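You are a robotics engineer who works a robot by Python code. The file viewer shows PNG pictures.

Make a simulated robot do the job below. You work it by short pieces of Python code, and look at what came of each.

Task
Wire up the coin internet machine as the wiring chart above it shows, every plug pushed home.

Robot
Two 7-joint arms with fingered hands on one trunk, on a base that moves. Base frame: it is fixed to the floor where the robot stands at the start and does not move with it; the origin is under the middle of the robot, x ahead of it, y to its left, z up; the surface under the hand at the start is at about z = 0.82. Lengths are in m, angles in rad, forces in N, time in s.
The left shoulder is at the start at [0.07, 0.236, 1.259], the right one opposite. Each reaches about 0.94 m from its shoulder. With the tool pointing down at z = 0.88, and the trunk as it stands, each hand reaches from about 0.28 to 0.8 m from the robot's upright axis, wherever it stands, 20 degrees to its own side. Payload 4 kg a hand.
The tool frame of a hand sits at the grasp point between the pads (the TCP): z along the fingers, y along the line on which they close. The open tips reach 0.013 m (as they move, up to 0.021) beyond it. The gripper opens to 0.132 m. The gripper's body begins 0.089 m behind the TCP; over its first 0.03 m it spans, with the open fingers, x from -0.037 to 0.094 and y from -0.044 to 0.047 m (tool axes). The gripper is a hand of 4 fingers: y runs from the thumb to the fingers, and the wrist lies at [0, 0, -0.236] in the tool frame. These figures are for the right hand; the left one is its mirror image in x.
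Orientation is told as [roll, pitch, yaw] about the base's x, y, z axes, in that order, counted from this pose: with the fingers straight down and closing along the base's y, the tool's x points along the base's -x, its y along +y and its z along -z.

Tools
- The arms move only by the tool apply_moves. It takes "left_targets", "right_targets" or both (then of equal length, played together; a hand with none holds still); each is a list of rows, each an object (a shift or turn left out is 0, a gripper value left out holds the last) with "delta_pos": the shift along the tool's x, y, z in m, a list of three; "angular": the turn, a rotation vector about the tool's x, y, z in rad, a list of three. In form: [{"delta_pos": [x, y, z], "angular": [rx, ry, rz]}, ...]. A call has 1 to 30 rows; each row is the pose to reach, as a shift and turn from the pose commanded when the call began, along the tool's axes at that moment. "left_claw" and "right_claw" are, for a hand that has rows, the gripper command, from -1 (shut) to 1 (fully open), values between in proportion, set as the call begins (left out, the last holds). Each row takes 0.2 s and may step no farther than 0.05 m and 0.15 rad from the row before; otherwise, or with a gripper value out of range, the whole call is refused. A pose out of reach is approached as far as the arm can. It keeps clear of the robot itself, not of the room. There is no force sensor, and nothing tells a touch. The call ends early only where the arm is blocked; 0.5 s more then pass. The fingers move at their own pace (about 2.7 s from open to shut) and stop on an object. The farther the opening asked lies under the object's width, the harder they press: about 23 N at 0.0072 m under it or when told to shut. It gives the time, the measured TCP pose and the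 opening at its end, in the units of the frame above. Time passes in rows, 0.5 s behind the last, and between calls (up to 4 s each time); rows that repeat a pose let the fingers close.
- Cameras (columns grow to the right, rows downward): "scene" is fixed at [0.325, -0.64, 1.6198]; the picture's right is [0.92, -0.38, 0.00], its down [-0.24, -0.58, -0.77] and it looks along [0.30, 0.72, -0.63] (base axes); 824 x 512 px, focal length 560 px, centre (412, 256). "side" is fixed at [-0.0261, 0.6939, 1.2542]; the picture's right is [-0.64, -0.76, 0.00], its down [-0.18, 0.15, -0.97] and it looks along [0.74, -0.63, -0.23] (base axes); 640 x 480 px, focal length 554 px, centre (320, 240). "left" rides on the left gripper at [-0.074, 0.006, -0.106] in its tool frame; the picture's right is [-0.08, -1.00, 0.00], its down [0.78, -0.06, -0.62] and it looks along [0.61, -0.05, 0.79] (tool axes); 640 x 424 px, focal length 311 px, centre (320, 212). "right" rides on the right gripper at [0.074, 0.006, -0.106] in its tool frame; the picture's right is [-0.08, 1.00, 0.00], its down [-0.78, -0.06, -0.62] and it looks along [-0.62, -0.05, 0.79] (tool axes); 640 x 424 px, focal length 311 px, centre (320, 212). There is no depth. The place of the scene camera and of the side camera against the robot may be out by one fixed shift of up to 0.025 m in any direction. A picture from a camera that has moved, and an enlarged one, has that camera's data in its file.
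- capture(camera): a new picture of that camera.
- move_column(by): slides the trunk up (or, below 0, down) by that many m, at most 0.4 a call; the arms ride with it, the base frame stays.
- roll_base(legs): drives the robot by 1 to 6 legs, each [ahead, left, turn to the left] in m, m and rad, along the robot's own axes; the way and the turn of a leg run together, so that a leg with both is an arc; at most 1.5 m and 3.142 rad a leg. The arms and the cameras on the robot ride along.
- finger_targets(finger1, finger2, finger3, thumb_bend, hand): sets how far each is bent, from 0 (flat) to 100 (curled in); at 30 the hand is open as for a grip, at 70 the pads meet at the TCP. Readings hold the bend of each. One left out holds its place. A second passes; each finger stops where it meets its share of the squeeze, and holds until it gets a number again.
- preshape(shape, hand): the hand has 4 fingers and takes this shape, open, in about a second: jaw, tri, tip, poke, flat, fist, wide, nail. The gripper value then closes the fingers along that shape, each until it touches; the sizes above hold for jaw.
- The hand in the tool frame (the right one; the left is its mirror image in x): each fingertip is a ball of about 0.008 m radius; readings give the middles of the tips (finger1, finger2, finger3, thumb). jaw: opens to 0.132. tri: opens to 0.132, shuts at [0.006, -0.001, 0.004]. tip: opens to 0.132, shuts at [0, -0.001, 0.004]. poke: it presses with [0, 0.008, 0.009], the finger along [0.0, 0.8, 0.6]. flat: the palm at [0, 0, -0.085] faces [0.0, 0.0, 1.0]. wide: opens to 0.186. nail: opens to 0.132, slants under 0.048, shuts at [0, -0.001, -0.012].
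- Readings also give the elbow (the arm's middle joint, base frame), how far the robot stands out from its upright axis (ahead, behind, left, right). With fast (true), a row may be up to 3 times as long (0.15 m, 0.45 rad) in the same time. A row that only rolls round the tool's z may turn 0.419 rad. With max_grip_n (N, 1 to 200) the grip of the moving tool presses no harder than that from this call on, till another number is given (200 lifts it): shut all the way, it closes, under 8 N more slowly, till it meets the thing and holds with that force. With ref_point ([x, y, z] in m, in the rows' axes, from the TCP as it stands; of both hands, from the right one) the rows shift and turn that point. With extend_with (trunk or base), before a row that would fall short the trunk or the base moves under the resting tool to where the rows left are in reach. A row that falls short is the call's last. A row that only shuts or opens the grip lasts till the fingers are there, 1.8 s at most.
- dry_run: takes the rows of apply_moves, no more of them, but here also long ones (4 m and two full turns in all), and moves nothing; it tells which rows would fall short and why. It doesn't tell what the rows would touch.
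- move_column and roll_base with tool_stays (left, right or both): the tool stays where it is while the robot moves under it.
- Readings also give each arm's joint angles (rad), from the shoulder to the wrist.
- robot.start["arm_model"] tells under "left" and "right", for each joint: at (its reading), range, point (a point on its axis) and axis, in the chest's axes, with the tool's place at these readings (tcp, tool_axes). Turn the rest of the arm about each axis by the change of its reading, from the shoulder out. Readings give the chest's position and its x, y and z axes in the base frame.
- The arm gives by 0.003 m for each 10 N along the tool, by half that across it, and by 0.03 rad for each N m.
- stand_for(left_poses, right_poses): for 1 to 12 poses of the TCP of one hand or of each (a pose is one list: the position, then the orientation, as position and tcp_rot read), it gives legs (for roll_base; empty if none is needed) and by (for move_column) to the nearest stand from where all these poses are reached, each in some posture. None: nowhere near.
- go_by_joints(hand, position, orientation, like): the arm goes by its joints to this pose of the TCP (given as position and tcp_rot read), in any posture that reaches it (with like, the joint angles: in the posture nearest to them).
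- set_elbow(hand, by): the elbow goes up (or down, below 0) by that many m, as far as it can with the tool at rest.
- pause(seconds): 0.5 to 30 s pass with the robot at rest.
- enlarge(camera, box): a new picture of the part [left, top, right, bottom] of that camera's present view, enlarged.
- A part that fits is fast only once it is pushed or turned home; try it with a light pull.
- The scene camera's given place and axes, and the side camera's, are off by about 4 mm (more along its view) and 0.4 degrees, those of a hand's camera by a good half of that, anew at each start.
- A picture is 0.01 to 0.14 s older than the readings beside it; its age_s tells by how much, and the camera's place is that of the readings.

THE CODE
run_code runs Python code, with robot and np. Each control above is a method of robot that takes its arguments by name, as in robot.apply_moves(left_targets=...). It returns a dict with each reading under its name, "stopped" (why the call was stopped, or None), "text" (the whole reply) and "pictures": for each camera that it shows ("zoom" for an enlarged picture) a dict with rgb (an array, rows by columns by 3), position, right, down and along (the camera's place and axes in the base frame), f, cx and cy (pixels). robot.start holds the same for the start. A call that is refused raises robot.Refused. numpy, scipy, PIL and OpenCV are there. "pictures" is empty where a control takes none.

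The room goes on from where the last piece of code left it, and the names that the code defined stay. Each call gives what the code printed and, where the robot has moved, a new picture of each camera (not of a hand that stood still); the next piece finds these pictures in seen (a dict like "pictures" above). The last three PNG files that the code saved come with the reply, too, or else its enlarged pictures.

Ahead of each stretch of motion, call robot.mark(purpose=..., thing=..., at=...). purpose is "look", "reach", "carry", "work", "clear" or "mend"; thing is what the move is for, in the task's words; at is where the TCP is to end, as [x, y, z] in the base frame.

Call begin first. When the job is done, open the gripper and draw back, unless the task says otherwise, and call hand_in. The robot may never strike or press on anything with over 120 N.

Request:
begin()

```text
The code runs in /workdir/runs/start0.
t: 0.0
left_position: [0.5013, 0.25, 1.155]
left_tcp_rot: [0.0, 0.002, 0.0]
left_grip_width: 0.1318
left_shape: jaw
left_bend: [30.0, 30.0, 30.0, 30.0]
left_fingertips: [[-0.0229, 0.0741, 0.0051], [-0.0005, 0.0743, 0.0052], [0.0228, 0.0743, 0.0058], [0.0003, -0.0759, 0.0042]]
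left_joint angles: [2.423, 0.686, -2.121, 1.827, -1.461, 0.616, -2.147]
left_elbow: [0.2685, 0.4337, 1.4636]
right_position: [0.447, -0.188, 1.2194]
right_tcp_rot: [0.0, 0.002, 0.0]
right_grip_width: 0.1319
right_shape: jaw
right_bend: [30.0, 30.0, 30.0, 30.0]
right_fingertips: [[0.0238, 0.0742, 0.0055], [0.0009, 0.0741, 0.0046], [-0.023, 0.0739, 0.005], [0.0011, -0.0751, 0.0041]]
right_joint angles: [-0.538, 2.555, 1.07, 1.93, -1.435, 0.817, 1.182]
right_elbow: [0.2392, -0.4043, 1.5125]
trunk travel left (down, up): [-0.739, 0.201]
robot x, y, heading: [0.0005, -0.0018, 0.005]
stands out: [0.601, 0.288, 0.517, 0.482]
chest position: [0.0041, 0.0007, 1.2578]
chest axes: [[1.0, 0.0, -0.0032], [0.0, 1.0, -0.0002], [0.0032, 0.0002, 1.0]]
at 0 s; pictures: scene, right, left, side
```

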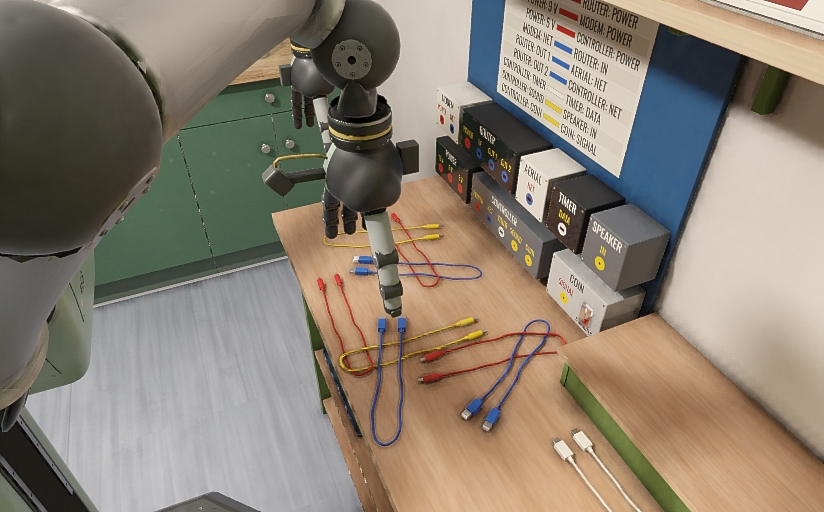

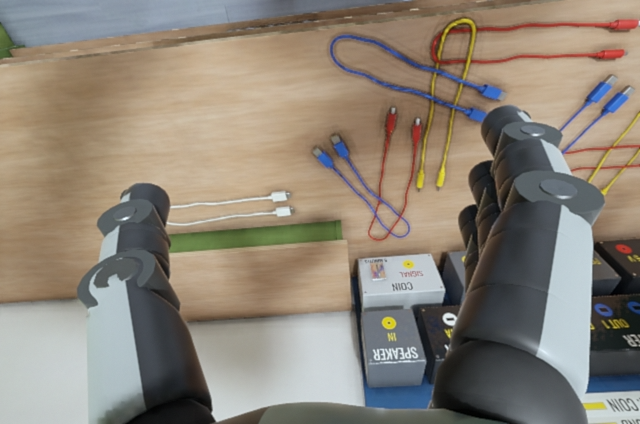

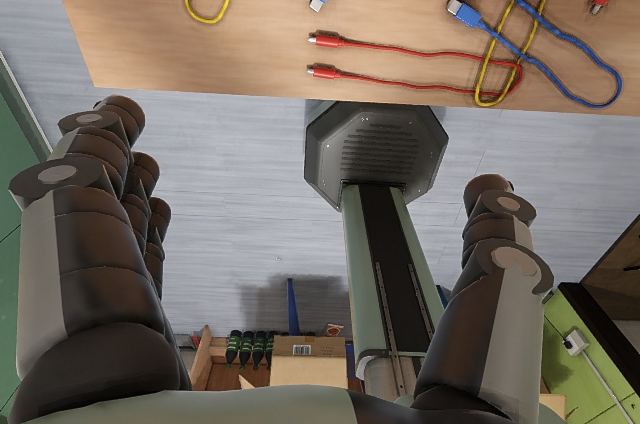

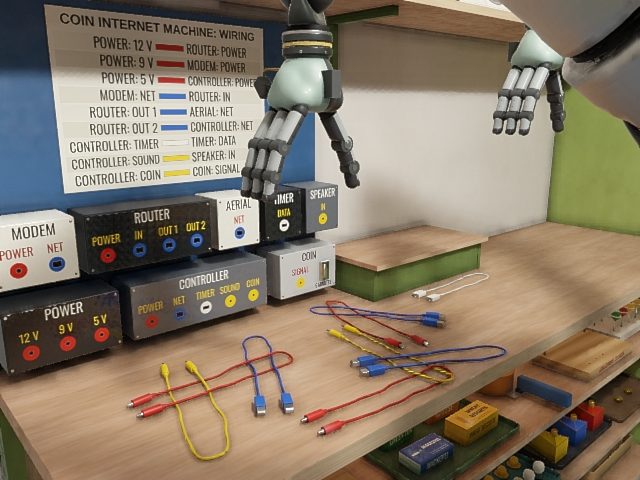

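```python
from PIL import Image
import numpy as np, json
print(robot.start.keys())
print(json.dumps(robot.start['arm_model'], default=str)[:3000])
def save(p,name):
    Image.fromarray(p['rgb']).save(name)
a=robot.enlarge(camera='side',box=[30,0,290,195])
print(a.keys(), a['text'])
save(a['pictures']['zoom'],'z1.png')
b=robot.enlarge(camera='side',box=[0,190,240,380])
save(b['pictures']['zoom'],'z2.png')
c=robot.enlarge(camera='side',box=[130,170,350,340])
save(c['pictures']['zoom'],'z3.png')
print({k:v for k,v in c['pictures']['zoom'].items() if k!='rgb'}, c['pictures']['zoom']['rgb'].shape)
for k,p in robot.start['pictures'].items(): print(k,{a:b for a,b in p.items() if a!='rgb'})
```

```text
dict_keys(['stopped', 'text', 't', 'left_position', 'left_tcp_rot', 'left_grip_width', 'left_shape', 'left_bend', 'left_fingertips', 'left_joint angles', 'left_elbow', 'right_position', 'right_tcp_rot', 'right_grip_width', 'right_shape', 'right_bend', 'right_fingertips', 'right_joint angles', 'right_elbow', 'trunk travel left (down, up)', 'robot x, y, heading', 'stands out', 'chest position', 'chest axes', 'pictures', 'arm_model'])
{"left": {"at": [2.42269, 0.68539, -2.1211, 1.82771, -1.46154, 0.6161, -2.1471], "range": [[-1.15192, 2.96706], [-0.40143, 2.56563], [-2.56563, 2.56563], [0.03491, 2.51327], [-1.46608, 1.46608], [-2.00713, 2.00713], [-3.00197, 3.00197]], "point": [[0.066, 0.162, 0.0005], [0.066, 0.2352, 0.0005], [0.119, 0.3012, 0.0614], [0.266, 0.4343, 0.2055], [0.4541, 0.2244, 0.1995], [0.4924, 0.2492, 0.1356], [0.4927, 0.2492, 0.0806]], "axis": [[0.0, -1.0, -0.0002], [-0.7546, -0.0002, 0.6562], [-0.508, -0.6329, -0.5843], [0.4259, 0.405, -0.809], [-0.6815, -0.4445, -0.5813], [-0.5451, 0.8384, -0.0021], [-0.0047, -0.0006, 1.0]], "slides": [false, false, false, false,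 false, false, false], "tcp": [0.4935, 0.2493, -0.1007], "tool_axes": [[-1.0, -0.0002, -0.0047], [-0.0002, 1.0, 0.0006], [0.0047, 0.0006, -1.0]]}, "right": {"at": [-0.53774, 2.55534, 1.07076, 1.93051, -1.43518, 0.81629, 1.18089], "range": [[-1.15192, 2.96706], [-0.40143, 2.56563], [-2.56563, 2.56563], [0.03491, 2.51327], [-1.46608, 1.46608], [-2.00713, 2.00713], [-3.00197, 3.00197]], "point": [[0.066, -0.1626, 0.0004], [0.066, -0.2358, 0.0004], [0.1102, -0.2935, 0.0751], [0.2341, -0.4051, 0.2548], [0.3851, -0.167, 0.2527], [0.4383, -0.1887, 0.1992], [0.4386, -0.1887, 0.1442]], "axis": [[0.0, -1.0, -0.0002], [-0.8605, -0.0001, 0.5094], [0.4244, -0.5534, 0.7167], [-0.62, 0.3993, 0.6754], [0.6295, -0.2606, 0.732], [0.3801, 0.9249, 0.0024], [0.0054, 0.0004, -1.0]], "slides": [false, false, false, false, false, false, false], "tcp": [0.4396, -0.1886, -0.0371], "tool_axes": [[-1.0, 0.0, -0.0054], [0.0, 1.0, 0.0004], [0.0054, 0.0004, -1.0]]}}
dict_keys(['stopped', 'text', '2.46 times; it has an f, cx and cy of its own', 'pictures']) 2.46 times; it has an f, cx and cy of its own
{'position': array([-0.0261,  0.6939,  1.2542]), 'right': array([-0.6446, -0.7645,  0.    ]), 'down': array([-0.177 ,  0.1493, -0.9728]), 'along': array([ 0.7437, -0.6271, -0.2315]), 'f': 1563.5, 'cx': 545.9, 'cy': 197.6, 'age_s': 0.09} (480, 640, 3)
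scene {'position': array([ 0.325 , -0.64  ,  1.6198]), 'right': array([ 0.9241, -0.3822,  0.    ]), 'down': array([-0.2416, -0.5841, -0.7749]), 'along': array([ 0.2962,  0.716 , -0.6321]), 'f': 560.1, 'cx': 412.0, 'cy': 256.0, 'age_s': 0.092}
right {'position': array([ 0.3739, -0.1809,  1.3252]), 'right': array([0.0774, 0.997 , 0.0011]), 'down': array([ 0.7845, -0.0617,  0.617 ]), 'along': array([ 0.6152, -0.0469, -0.787 ]), 'f': 310.7, 'cx': 320.0, 'cy': 212.0, 'age_s': 0.074}
left {'position': array([0.5753, 0.2548, 1.2592]), 'right': array([ 7.72e-02, -9.97e-01,  7.00e-04]), 'down': array([-0.7846, -0.0604,  0.6171]), 'along': array([-0.6152, -0.0482, -0.7869]), 'f': 310.7, 'cx': 320.0, 'cy': 212.0, 'age_s': 0.08}
side {'position': array([-0.0261,  0.6939,  1.2542]), 'right': array([-0.6446, -0.7645,  0.    ]), 'down': array([-0.177 ,  0.1493, -0.9728]), 'along': array([ 0.7437, -0.6271, -0.2315]), 'f': 553.8, 'cx': 320.0, 'cy': 240.0, 'age_s': 0.09}
at 0 s; pictures: z1.png, z2.png, z3.png
```

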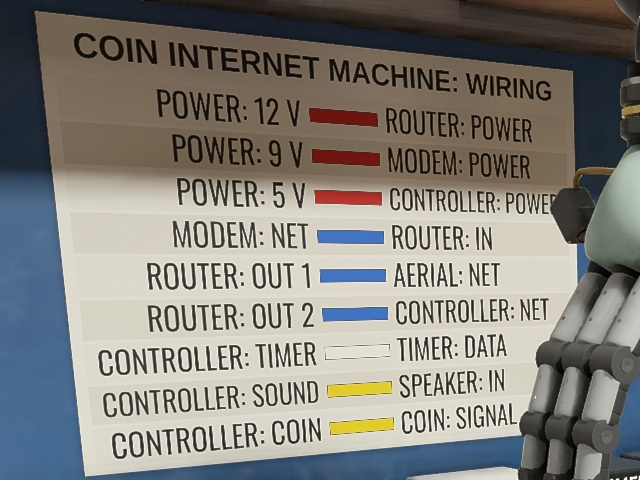

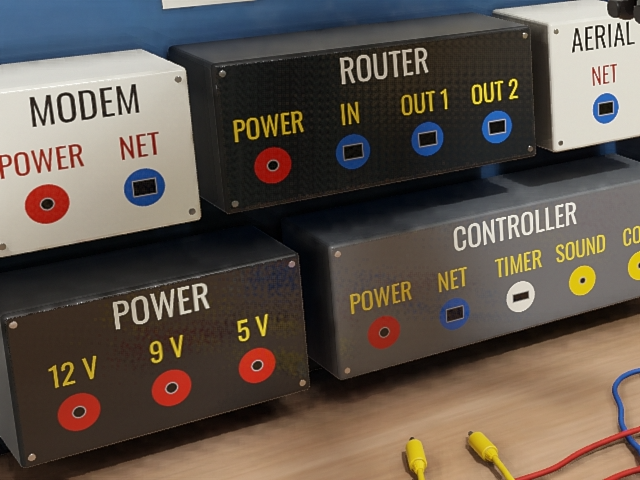

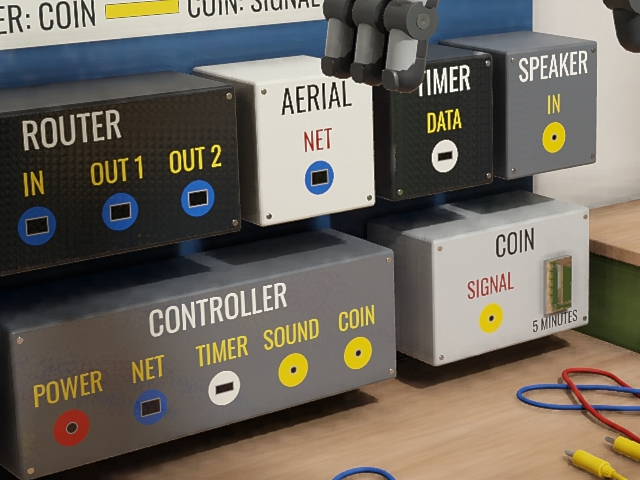

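```python
def zoom(cam,box,name=None):
    p=robot.enlarge(camera=cam,box=box)['pictures']['zoom']
    if name: save(p,name)
    return p
z1=zoom('side',[110,320,320,480],'z1.png')
z2=zoom('side',[290,290,520,450],'z2.png')
z3=zoom('scene',[300,190,600,470],'z3.png')
```

```text
at 0 s; pictures: z1.png, z2.png, z3.png
```

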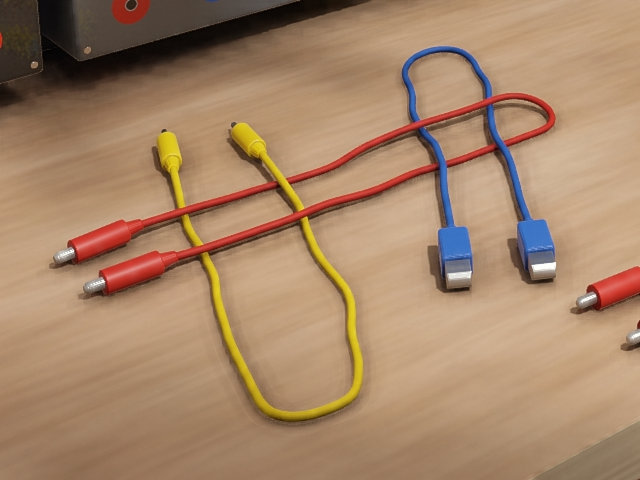

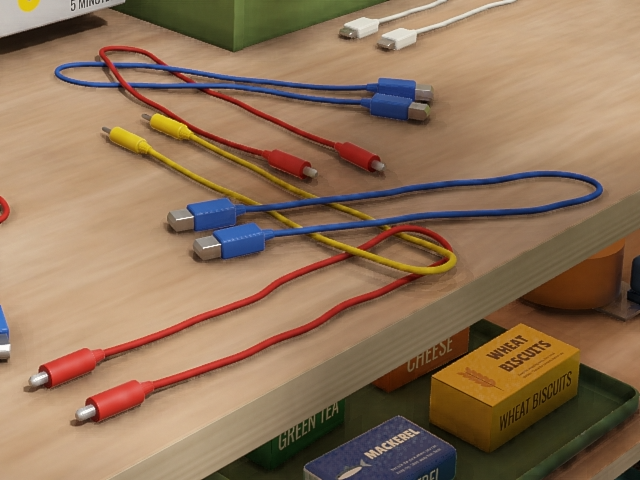

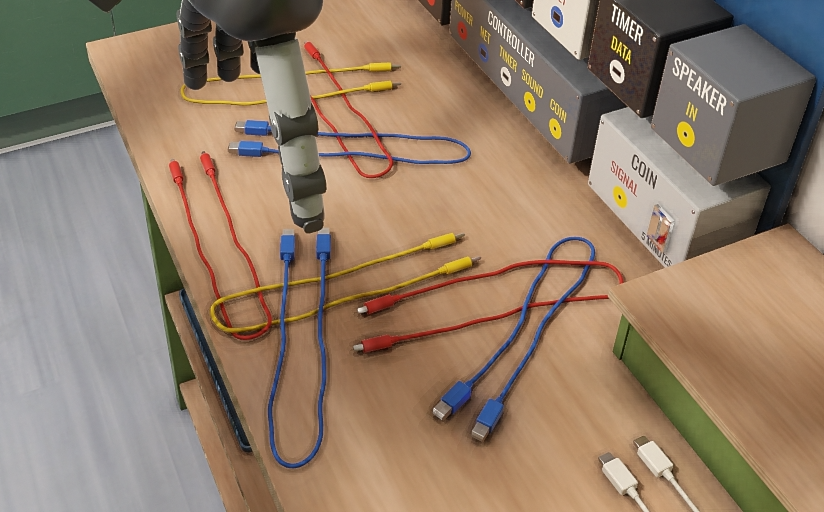

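```python
z1=zoom('side',[225,370,325,445],'z1.png')
z2=zoom('scene',[440,385,545,450],'z2.png')
z3=zoom('scene',[530,410,635,475],'z3.png')
```

```text
at 0 s; pictures: z1.png, z2.png, z3.png
```

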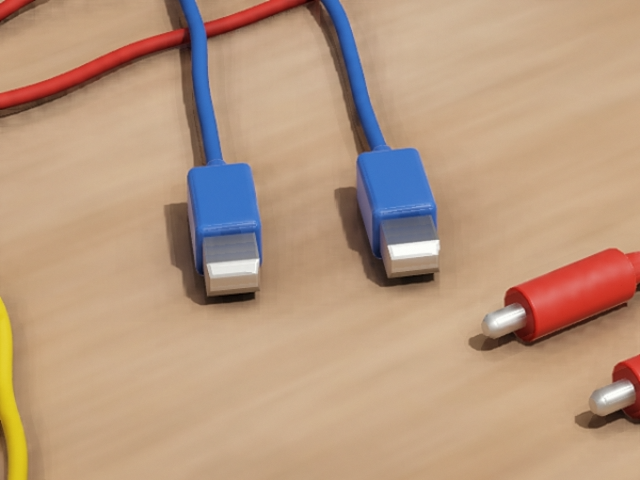

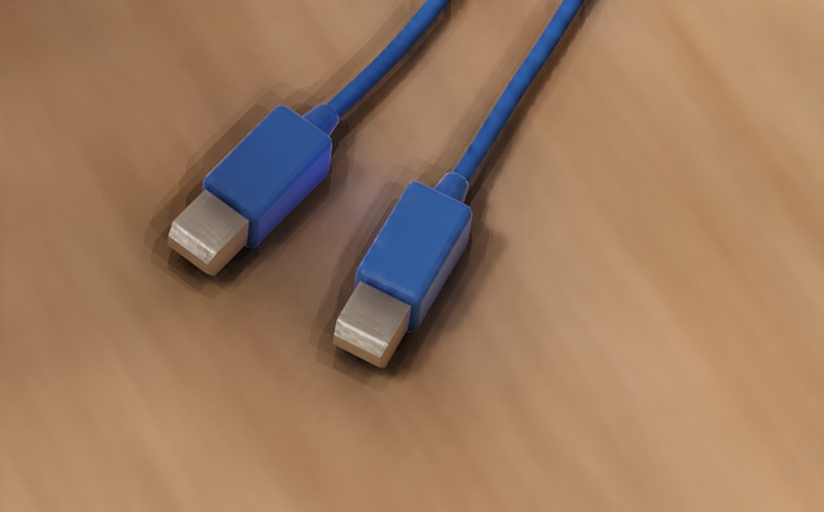

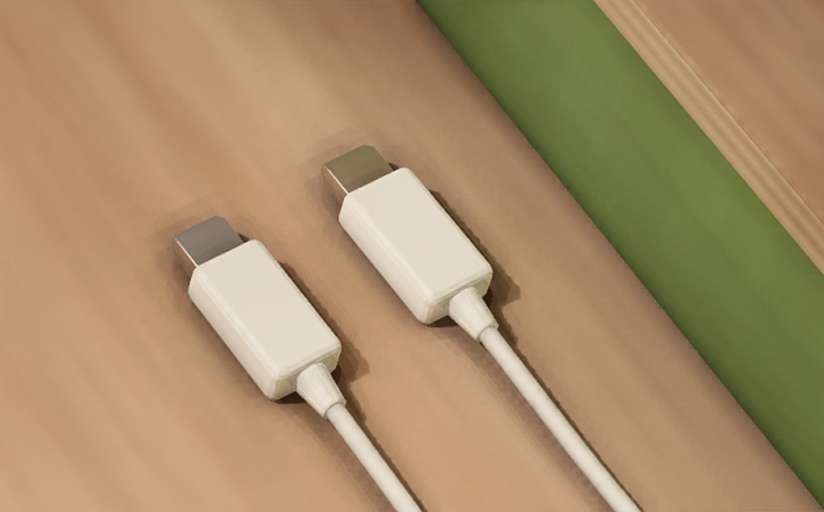

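```python
z1=zoom('side',[0,230,106,310],'z1.png')
z2=zoom('side',[110,205,216,285],'z2.png')
z3=zoom('side',[160,265,266,345],'z3.png')
```

```text
at 0 s; pictures: z1.png, z2.png, z3.png
```

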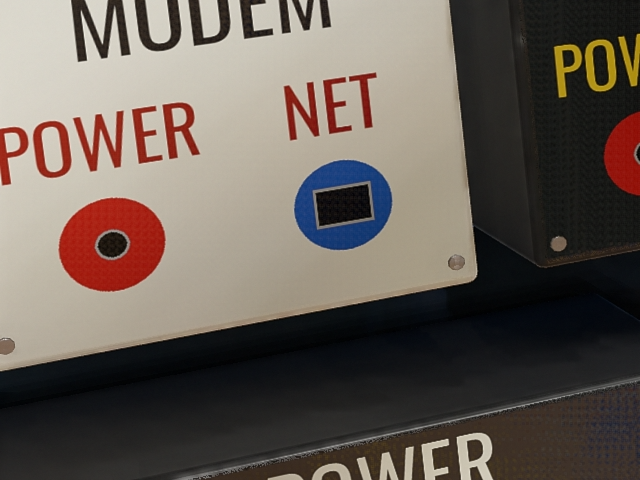

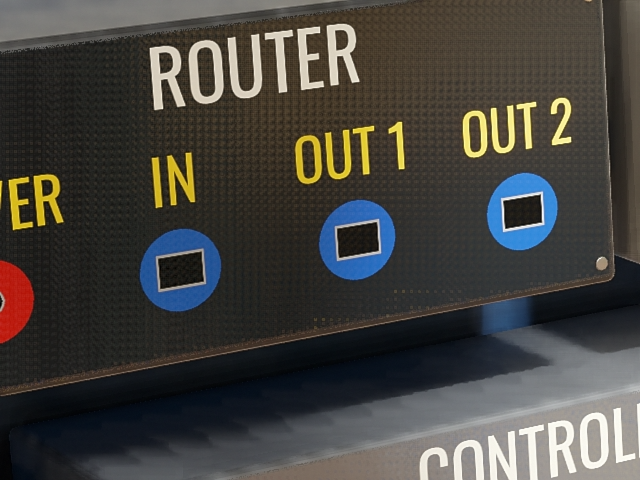

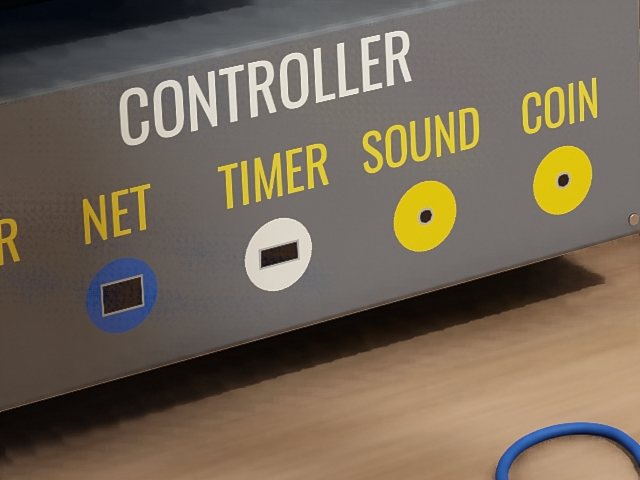

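```python
import cv2
from scipy.optimize import least_squares
from scipy.spatial.transform import Rotation as Rot
np.set_printoptions(precision=4,suppress=True,linewidth=160)
def ray(p,u,v):
    d=np.array(p['along'])+np.array(p['right'])*(u-p['cx'])/p['f']+np.array(p['down'])*(v-p['cy'])/p['f']
    return np.array(p['position'],float),d/np.linalg.norm(d)
def proj(p,X):
    d=np.array(X,float)-p['position']
    z=d@p['along']
    return np.stack([p['cx']+p['f']*(d@p['right'])/z,p['cy']+p['f']*(d@p['down'])/z],-1)
def tri(rs):
    A=np.zeros((3,3));b=np.zeros(3)
    for o,d in rs:
        M=np.eye(3)-np.outer(d,d);A+=M;b+=M@o
    X=np.linalg.solve(A,b)
    return X,[np.linalg.norm(np.cross(X-o,d)) for o,d in rs]
def onz(p,u,v,z):
    o,d=ray(p,u,v);return o+d*(z-o[2])/d[2]
S0=robot.start['pictures']
socks={ # scene, side, colour
'MOD_P':((442,120),(18,270),'r'),'MOD_N':((452,129),(57,264),'b'),
'RT_P':((468,142),(108,256),'r'),'RT_IN':((480,153),(140,250),'b'),'RT_O1':((491,164),(169,245),'b'),'RT_O2':((504,177),(197,240),'b'),
'AER':((529,198),(238,232),'b'),'TIM':((562,229),(284,225),'w'),'SPK':((600,263),(323,218),'y'),
'P12':((441,167),(31,353),'r'),'P9':((450,176),(68,343),'r'),'P5':((460,186),(101,335),'r'),
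'C_P':((478,207),(152,321),'r'),'C_N':((490,218),(180,314),'b'),'C_T':((502,232),(206,307),'w'),'C_S':((514,245),(230,301),'y'),'C_C':((528,260),(253,295),'y'),'COIN':((565,297),(300,282),'y')}
def zoom6(cam,u,v):
    W,H=(824,512) if cam=='scene' else ((640,480) if cam=='side' else (640,424))
    w,h=W/6,H/6
    l=min(max(u-w/2,0),W-w);t=min(max(v-h/2,0),H-h)
    return zoom(cam,[int(l),int(t),int(l+w),int(t+h)])
ZS={}
tiles={'scene':[],'side':[]}
for k,(a,b,c) in socks.items():
    for cam,uv in (('scene',a),('side',b)):
        z=zoom6(cam,*uv)
        o,d=ray(S0[cam],*uv)
        q=proj(z,o+d)
        ZS[k,cam]=(z,q)
        im=cv2.getRectSubPix(z['rgb'],(140,140),(float(q[0]),float(q[1])))
        tiles[cam].append(im)
for cam in tiles:
    T=tiles[cam]
    Image.fromarray(np.vstack([np.hstack(T[i*6:i*6+6]) for i in range(3)])).save(cam+'_t.png')
```

```text
at 0 s; pictures: scene_t.png, side_t.png
```

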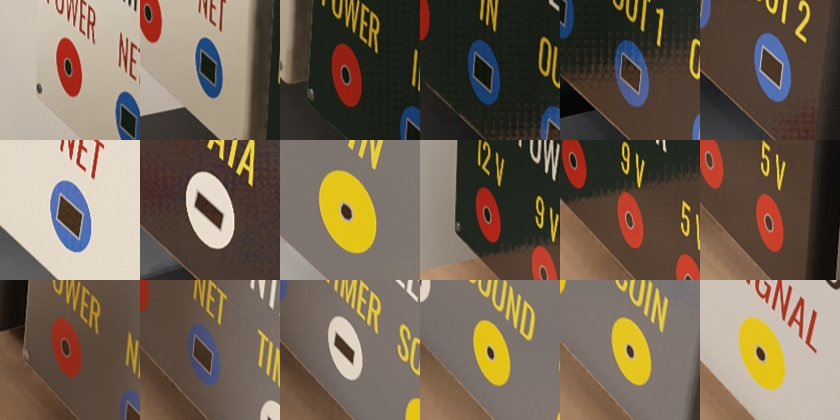

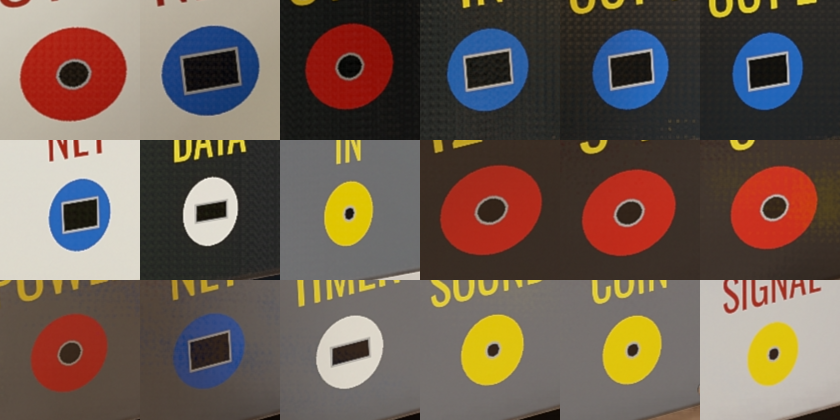

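```python
def cmask(rgb,c):
    r,g,b=[rgb[...,i].astype(float) for i in range(3)]
    if c=='r': return (r>1.9*g)&(r>1.9*b)&(r>70)
    if c=='b': return (b>1.35*r)&(b>1.15*g)&(b>80)
    if c=='y': return (r>1.8*b)&(g>1.6*b)&(g>0.72*r)&(g>110)
    if c=='w': return (r>170)&(g>165)&(b>150)
def disc(z,q,c,R=70):
    m=cmask(cv2.GaussianBlur(z['rgb'],(0,0),0.8),c).astype(np.uint8)
    cs,_=cv2.findContours(m,cv2.RETR_EXTERNAL,cv2.CHAIN_APPROX_NONE)
    best=None
    for cn in cs:
        if len(cn)<30: continue
        h=cv2.convexHull(cn)
        if cv2.pointPolygonTest(h,(float(q[0]),float(q[1])),False)>=0:
            best=cn
    if best is None: return None
    h=cv2.convexHull(best)
    mm=np.zeros_like(m);cv2.fillPoly(mm,[h],1)
    cn=cv2.findContours(mm,cv2.RETR_EXTERNAL,cv2.CHAIN_APPROX_NONE)[0][0]
    return cv2.fitEllipse(cn),cn[:,0,:].astype(float)
SK={};SKray={}
for k,(a,b,c) in socks.items():
    rs=[]
    for cam in('scene','side'):
        z,q=ZS[k,cam]
        e,cn=disc(z,q,c)
        rs.append(ray(z,e[0][0]+0.5,e[0][1]+0.5))
    X,r=tri(rs);SK[k]=X;SKray[k]=rs
    print(k,X,np.round(r,4),np.round(e[1],1), 'dia',max(e[1])/z['f']*((X-z['position'])@z['along']))
```

```text
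MOD_P [0.8865 0.5215 1.0096] [0.0045 0.0045] [ 91.3 106.2] dia 0.02696776869203292
MOD_N [0.8872 0.4663 1.0101] [0.0041 0.0041] [87.4 98.3] dia 0.026082160384384472
RT_P [0.8883 0.3858 1.0106] [0.0037 0.0037] [82.8 90.4] dia 0.025374365219958107
RT_IN [0.8891 0.3306 1.011 ] [0.0034 0.0034] [78.5 86. ] dia 0.025057261740225274
RT_O1 [0.8898 0.2755 1.0115] [0.003 0.003] [74.1 82.5] dia 0.02488969125709991
RT_O2 [0.8906 0.2203 1.0119] [0.0028 0.0028] [69.2 79.5] dia 0.024837839232699256
AER [0.8919 0.1259 1.0125] [0.0023 0.0023] [59.9 72.9] dia 0.02409623504718666
TIM [0.8933 0.016  1.0133] [0.0016 0.0016] [52.8 68.4] dia 0.024052848544289972
SPK [ 0.8948 -0.0917  1.0141] [0.0011 0.0011] [48.5 65.8] dia 0.0245088284951029
P12 [0.8873 0.5189 0.8737] [0.004 0.004] [ 86.2 107.6] dia 0.028404102076376146
P9 [0.888  0.4636 0.8742] [0.0037 0.0037] [82.3 99.8] dia 0.02749366254867827
P5 [0.8888 0.4083 0.8746] [0.0033 0.0033] [78.  93.7] dia 0.02679622959261244
C_P [0.89   0.318  0.8754] [0.0029 0.0029] [69.7 83.8] dia 0.02542818719484898
C_N [0.8908 0.2627 0.8758] [0.0026 0.0026] [66.  79.4] dia 0.02493870929754282
C_T [0.8914 0.2077 0.8763] [0.0023 0.0023] [61.8 76.2] dia 0.02472792759906417
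C_S [0.8922 0.1526 0.8768] [0.002 0.002] [59.6 74.6] dia 0.025002439087987372
C_C [0.8929 0.0975 0.8771] [0.0017 0.0017] [56.3 71.9] dia 0.024860211759985366
COIN [ 0.8946 -0.0272  0.8781] [0.0011 0.0011] [48.2 65.3] dia 0.024126544541409178
at 0 s; pictures: none, as the robot has not moved
```

```python
import time
z1=zoom('side',[120,355,240,445],'z1.png')
z2=zoom('side',[215,325,321,405],'z2.png')
z3=zoom('side',[350,335,470,425],'z3.png')
```

```text
at 0 s; pictures: z1.png, z2.png, z3.png
```

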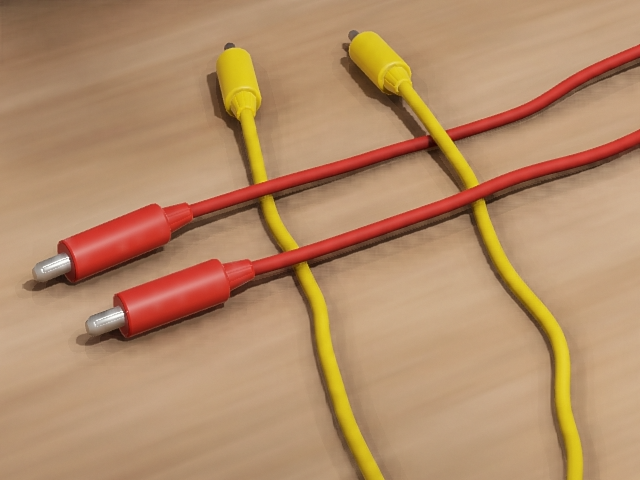

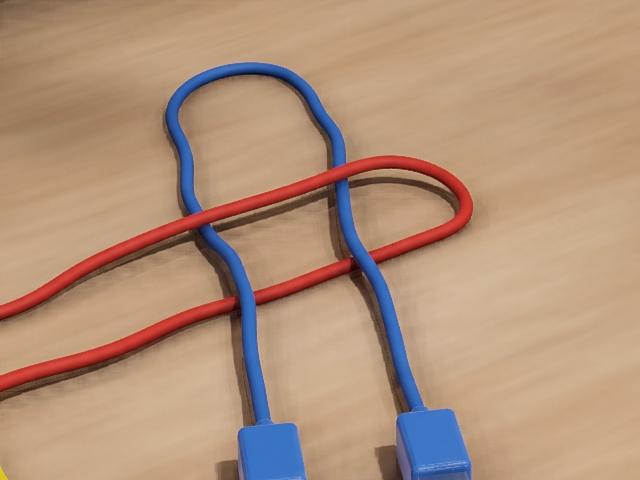

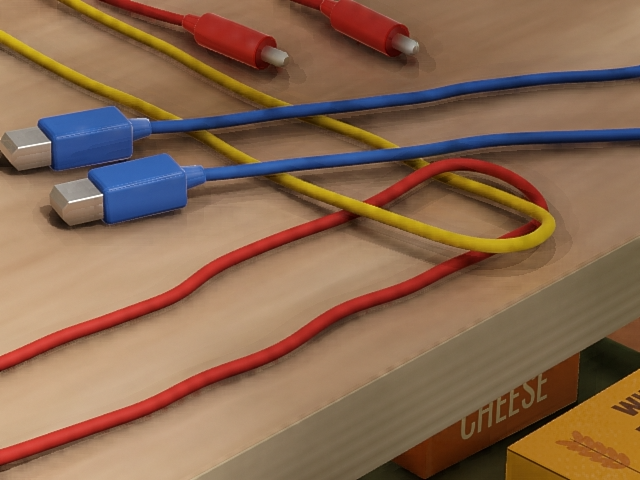

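```python
z1=zoom('scene',[310,305,450,392],'z1.png')
z2=zoom('scene',[460,305,600,392],'z2.png')
z3=zoom('scene',[340,205,490,298],'z3.png')
```

```text
at 0 s; pictures: z1.png, z2.png, z3.png
```

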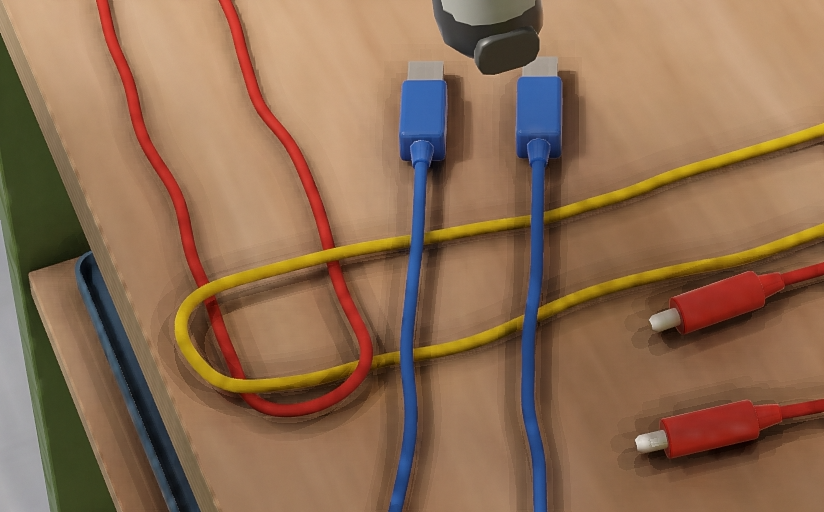

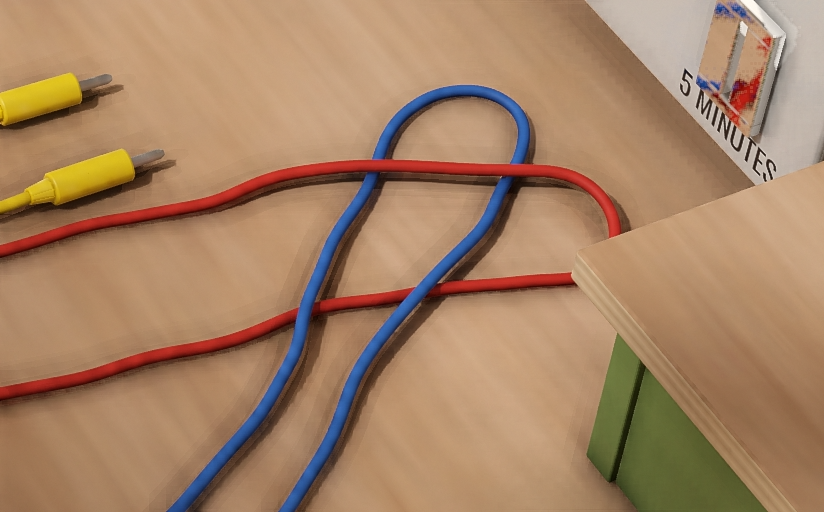

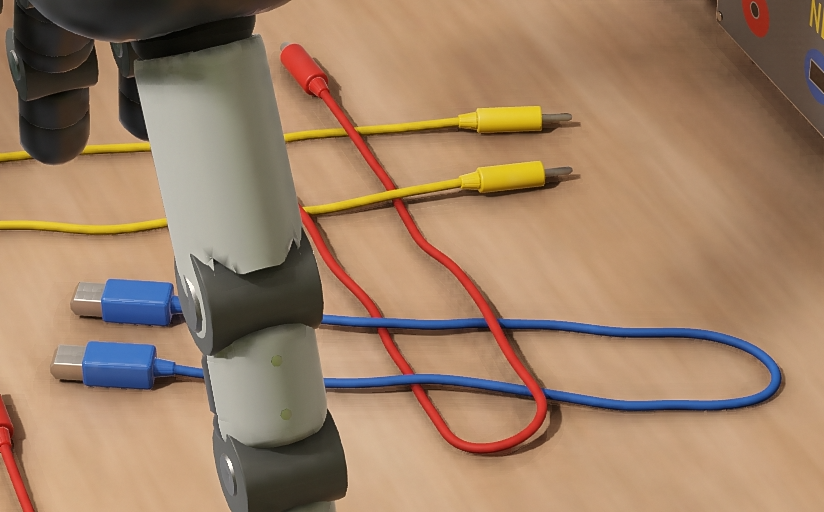

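```python
z1=zoom('right',[250,90,470,236],'z1.png')
z2=zoom('right',[340,235,640,424],'z2.png')
z3=zoom('left',[280,0,520,159],'z3.png')
```

```text
at 0 s; pictures: z1.png, z2.png, z3.png
```

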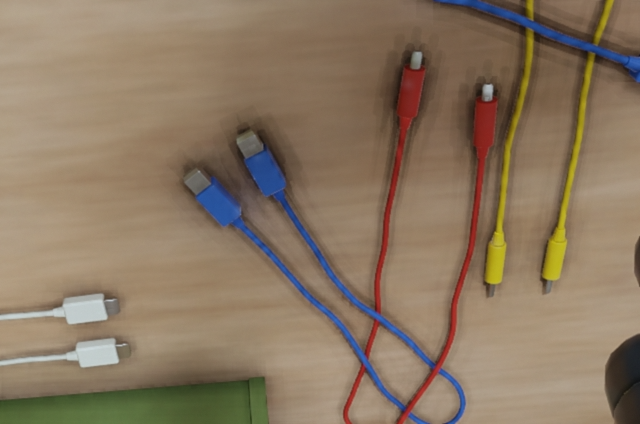

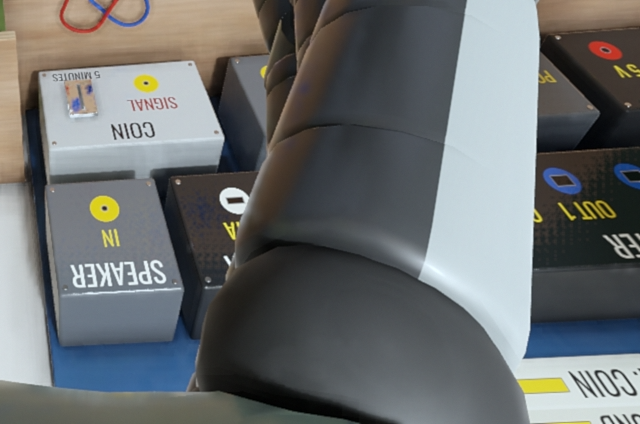

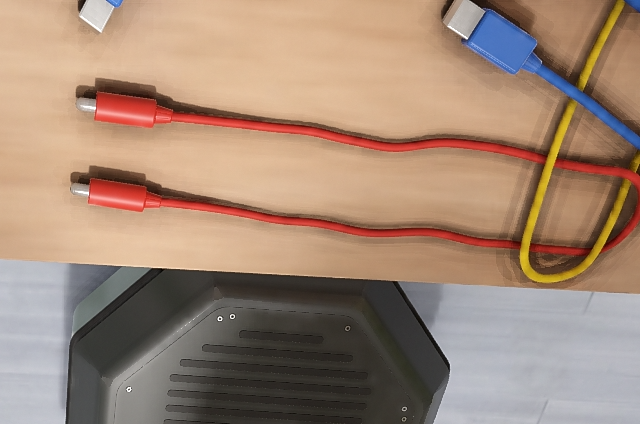

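```python
pl_side={'R1a':(143,399),'R1b':(154,410),'Y1a':(165,369),'Y1b':(191,366),'B1a':(260,402),'B1b':(286,400),'R2a':(315,415),'R2b':(331,426),'B2a':(365,360),'B2b':(375,370),'Y2a':(335,333),'Y2b':(350,328),'R3a':(393,342),'R3b':(418,340),'B3a':(429,319),'B3b':(432,315),'Wa':(420,293),'Wb':(433,297)}
pl_scene={'R1a':(396,217),'Y1a':(433,226),'Y1b':(433,237),'B1a':(364,259),'B1b':(361,272),'R2a':(339,281),'R2b':(321,284),'B2a':(402,324),'B2b':(382,325),'Y2a':(466,322),'Y2b':(474,335),'R3a':(432,356),'R3b':(430,378),'B3a':(473,407),'B3b':(492,417),'Wa':(583,441),'Wb':(564,451)}
pl_right={'R2a':(614,55),'R2b':(621,27),'B1a':(617,99),'B1b':(600,89),'B2b':(491,92),'Y2a':(441,178),'Y2b':(420,180),'R3a':(417,131),'R3b':(391,122),'B3a':(325,159),'B3b':(341,149),'Wa':(283,211),'Wb':(279,196)}
pl_left={'R2a':(327,41),'R2b':(324,73),'B2b':(468,15)}
for k in pl_side:
    rs=[ray(S0[c],*d[k]) for c,d in(('side',pl_side),('scene',pl_scene),('right',pl_right),('left',pl_left)) if k in d]
    if len(rs)>1: print(k,*tri(rs))
tl=[]
ZP={}
for c,d in(('side',pl_side),('scene',pl_scene),('right',pl_right),('left',pl_left)):
    for k,uv in d.items():
        z=zoom6(c,*uv);o,dd=ray(S0[c],*uv);ZP[k,c]=(z,proj(z,o+dd))
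def body(z,q,col,ksz):
    m=cmask(cv2.GaussianBlur(z['rgb'],(0,0),0.8),col).astype(np.uint8)
    m=cv2.morphologyEx(m,cv2.MORPH_CLOSE,np.ones((5,5),np.uint8))
    m=cv2.morphologyEx(m,cv2.MORPH_OPEN,cv2.getStructuringElement(cv2.MORPH_ELLIPSE,(ksz,ksz)))
    n,lab,st,ce=cv2.connectedComponentsWithStats(m)
    if n<2: return None
    i=1+np.argmin(np.linalg.norm(ce[1:]-q,axis=1))
    mm=(lab==i).astype(np.uint8)
    h=cv2.convexHull(cv2.findContours(mm,cv2.RETR_EXTERNAL,cv2.CHAIN_APPROX_NONE)[0][0])
    M=cv2.moments(h)
    return np.array([M['m10']/M['m00']+0.5,M['m01']/M['m00']+0.5]),h
OBS=[]
for (k,c),(z,q) in ZP.items():
    X=onz(z,q[0],q[1],0.826);dist=(X-z['position'])@z['along']
    ks=int(0.0078*z['f']/dist)|1
    r=body(z,q,k[0].lower(),ks)
    im=z['rgb'].copy()
    if r is not None:
        cv2.polylines(im,[r[1]],True,(0,255,0),1);cv2.circle(im,tuple(int(v) for v in r[0]),2,(0,255,0),-1)
        OBS.append((k,c,z,r[0]))
    t=cv2.getRectSubPix(im,(180,180),(float(q[0]),float(q[1])))
    cv2.putText(t,k+' '+c,(2,14),0,0.5,(0,0,0),1);tl.append(t)
while len(tl)%9: tl.append(np.zeros_like(tl[0]))
Image.fromarray(np.vstack([np.hstack(tl[i:i+9]) for i in range(0,len(tl),9)])).save('t.png')
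```

```text
R1a [0.7183 0.4115 0.8295] [np.float64(0.001615269544321765), np.float64(0.0016152695443215688)]
Y1a [0.7874 0.3439 0.8296] [np.float64(0.002428204306300834), np.float64(0.0024282043063005433)]
Y1b [0.7702 0.305  0.829 ] [np.float64(0.002644489872601202), np.float64(0.0026444898726011956)]
B1a [0.5866 0.2843 0.8295] [np.float64(0.00869534775676587), np.float64(0.006016314175408343), np.float64(0.014046586273444982)]
B1b [0.5684 0.2497 0.8276] [np.float64(0.009375528971554633), np.float64(0.005050765558758885), np.float64(0.013186882845960063)]
R2a [0.5128 0.2409 0.8294] [np.float64(0.006607447959030124), np.float64(0.008566108300618686), np.float64(0.0068237179558892185), np.float64(0.006700610178451682)]
R2b [0.4763 0.2406 0.8291] [np.float64(0.008146748680254277), np.float64(0.0065038293434927785), np.float64(0.009636665484085113), np.float64(0.007321509092802639)]
B2a [0.5967 0.0672 0.8322] [np.float64(0.00015612294469657633), np.float64(0.00015612294469687457)]
B2b [0.5524 0.0786 0.8314] [np.float64(0.007065231381846305), np.float64(0.007340463711456815), np.float64(0.008409078985681785), np.float64(0.006524717353882783)]
Y2a [0.7119 0.0269 0.828 ] [np.float64(0.007579568659007643), np.float64(0.0033018654006333613), np.float64(0.010611075937125746)]
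Y2b [ 0.7108 -0.0117  0.8293] [np.float64(0.00703982281606449), np.float64(0.002691578310251157), np.float64(0.009726589848559033)]
R3a [ 0.6132 -0.029   0.829 ] [np.float64(0.006017564197889034), np.float64(0.005207369592221957), np.float64(0.011137752706482255)]
R3b [ 0.5913 -0.0738  0.8288] [np.float64(0.005369708952125342), np.float64(0.0038870603561817333), np.float64(0.009193406846613154)]
B3a [ 0.6384 -0.173   0.8378] [np.float64(0.01163710977602922), np.float64(0.013583098362385682), np.float64(0.018994567990044325)]
B3b [ 0.6436 -0.1743  0.8312] [np.float64(0.00895071489817657), np.float64(0.016200415801758093), np.float64(0.021074477193189257)]
Wa [ 0.7623 -0.282   0.8313] [np.float64(0.004267848719140642), np.float64(0.00495372745695174), np.float64(0.009182254213313154)]
Wb [ 0.7253 -0.2844  0.8305] [np.float64(0.004800342923906839), np.float64(0.0044257317523576055), np.float64(0.009179794555874202)]
at 0 s; pictures: t.png
```

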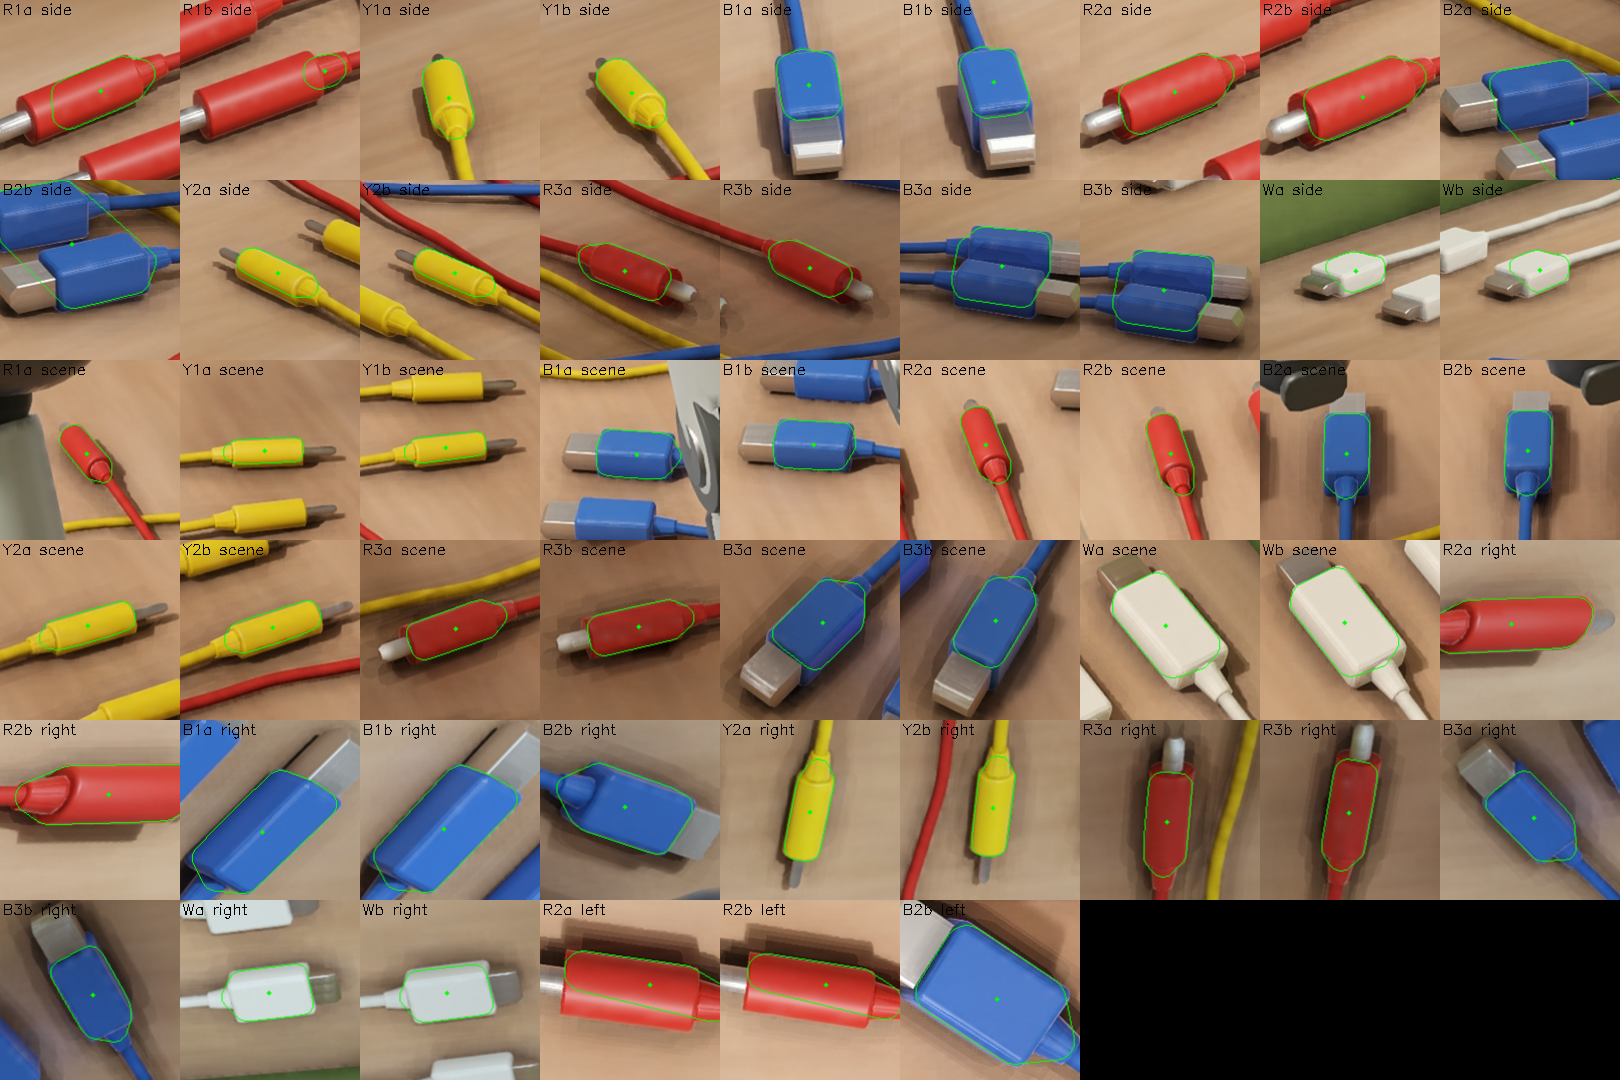

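```python
z1=zoom('side',[225,20,385,205],'z1.png')
z2=zoom('side',[470,20,600,140],'z2.png')
z3=zoom('scene',[240,110,460,330],'z3.png')
```

```text
at 0 s; pictures: z1.png, z2.png, z3.png
```

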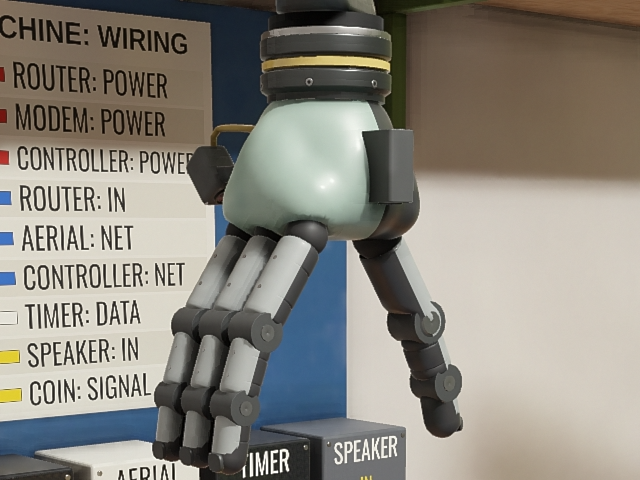

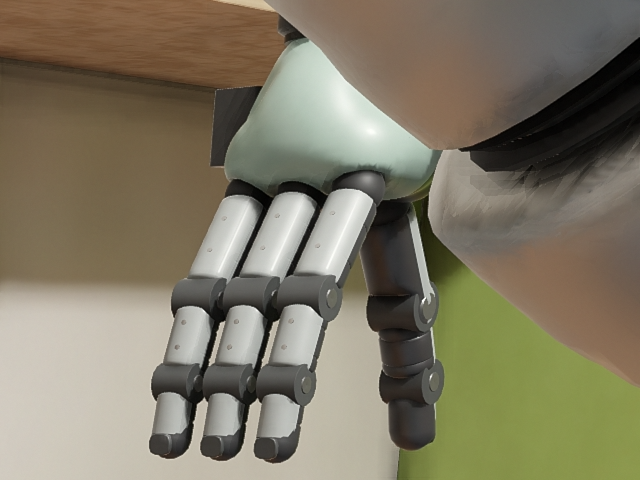

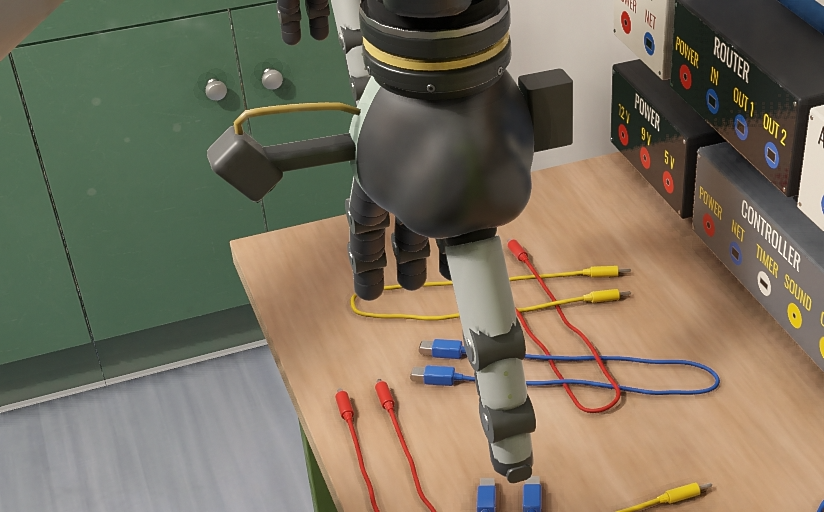

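```python
SO=[]
for k,(a,b,c) in socks.items():
    for cam in('scene','side'):
        z,q=ZS[k,cam];e,cn=disc(z,q,c)
        SO.append((k,cam,z,np.array(e[0])+0.5))
for k,uv in {'COIN':(408,272),'SPK':(389,328),'RT_O1':(603,315),'P5':(624,257)}.items():
    z=zoom6('right',*uv);o,d=ray(S0['right'],*uv);q=proj(z,o+d)
    r=disc(z,q+np.array([0,0]),socks[k][2])
    print(k,r[0] if r else None,q)
    if r: SO.append((k,'right',z,np.array(r[0][0])+0.5))
good=[('Y2a',c) for c in('side','scene','right')]+[('Y2b',c) for c in('side','scene','right')]+[('R3a',c) for c in('side','scene','right')]+[('R3b',c) for c in('side','scene','right')]+[('R2a','side'),('R2a','scene'),('R2b','side'),('R2b','scene'),('Y1a','side'),('Y1a','scene'),('Y1b','side'),('Y1b','scene'),('B3a','scene'),('B3a','right'),('B3b','scene'),('B3b','right'),('B2b','scene'),('B2b','right'),('B2b','left'),('B1a','scene'),('B1a','right'),('B1b','scene'),('B1b','right'),('Wa','side'),('Wa','scene'),('Wa','right'),('Wb','side'),('Wb','scene'),('Wb','right')]
PO=[o for o in OBS if (o[0],o[1]) in good]
def corr(z,c6,shift=np.zeros(3)):
    R=Rot.from_rotvec(c6[3:]).as_matrix()
    q=dict(z);q['position']=z['position']+c6[:3]+shift
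    for a in('right','down','along'): q[a]=R@z[a]
    return q
cams=['scene','side','right','left']
pk=sorted(set(o[0] for o in PO));sk=list(socks)
def unpack(x):
    C={c:x[6*i:6*i+6] for i,c in enumerate(cams)};sh=x[24:27]
    P={k:x[27+3*i:30+3*i] for i,k in enumerate(sk+pk)}
    return C,sh,P
def res(x):
    C,sh,P=unpack(x);r=[]
    for L,s in((SO,0.0002),(PO,0.001)):
        for k,c,z,uv in L:
            q=corr(z,C[c],sh if c in('scene','side') else 0)
            d=(P[k]-q['position'])@q['along']
            r+=list((proj(q,P[k])-uv)*d/q['f']/s)
    for c in cams:
        f=1 if c in('scene','side') else 0.55
        r+=list(C[c][:3]/(0.004*f))+list(C[c][3:]/(0.005*f))
    r+=list(sh/0.015)
    lo=[k for k in sk if SK[k][2]<0.95];hi=[k for k in sk if SK[k][2]>0.95]
    for L in(lo,hi):
        zz=np.array([P[k][2] for k in L]);r+=list((zz-zz.mean())/0.0003)
    return np.array(r)
x0=np.concatenate([np.zeros(27)]+[SK[k] for k in sk]+[onz(S0['scene'],*pl_scene[k],0.828) for k in pk])
s=least_squares(res,x0,loss='soft_l1');C,sh,P=unpack(s.x)
print(C,sh,np.sqrt(np.mean(res(s.x)**2)))
for k in P: print(k,P[k])
```

```text
COIN None [322.9373 214.7948]
SPK ((322.6284484863281, 185.3787841796875), (70.39720916748047, 82.99425506591797), 109.6485824584961) [322.8438 214.7992]
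RT_O1 ((421.7088928222656, 184.95361328125), (58.75082015991211, 115.5489501953125), 115.61096954345703) [418.8793 214.6274]
P5 None [544.3037 214.6789]
{'scene': array([-0.0011, -0.001 , -0.0004,  0.008 , -0.0011,  0.0054]), 'side': array([0.0004, 0.0002, 0.0001, 0.0005, 0.0026, 0.0063]), 'right': array([-0.0003,  0.0012, -0.0002,  0.0021,  0.0003, -0.0017]), 'left': array([ 0.0005, -0.0009,  0.0003, -0.0006, -0.0003,  0.0002])} [-0.0113 -0.0138 -0.0046] 1.1074134946495147
MOD_P [0.8689 0.5168 1.0088]
MOD_N [0.8701 0.462  1.0088]
RT_P [0.8721 0.382  1.0088]
RT_IN [0.8734 0.3271 1.0088]
RT_O1 [0.8747 0.2722 1.0089]
RT_O2 [0.8761 0.2172 1.0088]
AER [0.8784 0.123  1.0088]
TIM [0.8811 0.0131 1.0088]
SPK [ 0.8838 -0.0947  1.0088]
P12 [0.8689 0.5143 0.8738]
P9 [0.8703 0.4594 0.8738]
P5 [0.8716 0.4045 0.8738]
C_P [0.8738 0.3147 0.8738]
C_N [0.8752 0.2596 0.8738]
C_T [0.8764 0.2048 0.8739]
C_S [0.8778 0.1499 0.8739]
C_C [0.8791 0.0948 0.8738]
COIN [ 0.8822 -0.0299  0.8739]
B1a [0.5788 0.2781 0.8298]
B1b [0.5589 0.2422 0.8314]
B2b [0.5449 0.0745 0.8297]
B3a [ 0.6106 -0.1881  0.8737]
B3b [ 0.6659 -0.1583  0.7767]
R2a [0.5046 0.2367 0.8275]
R2b [0.4672 0.237  0.8273]
R3a [ 0.6069 -0.0313  0.8267]
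R3b [ 0.5842 -0.0763  0.8269]
Wa [ 0.7538 -0.2838  0.8287]
Wb [ 0.7161 -0.2865  0.8289]
Y1a [0.769  0.3413 0.8275]
Y1b [0.7521 0.3019 0.8283]
Y2a [0.7011 0.024  0.8279]
Y2b [ 0.7011 -0.0138  0.8279]
at 0 s; pictures: 114_zoom.png, 115_zoom.png, 116_zoom.png
```

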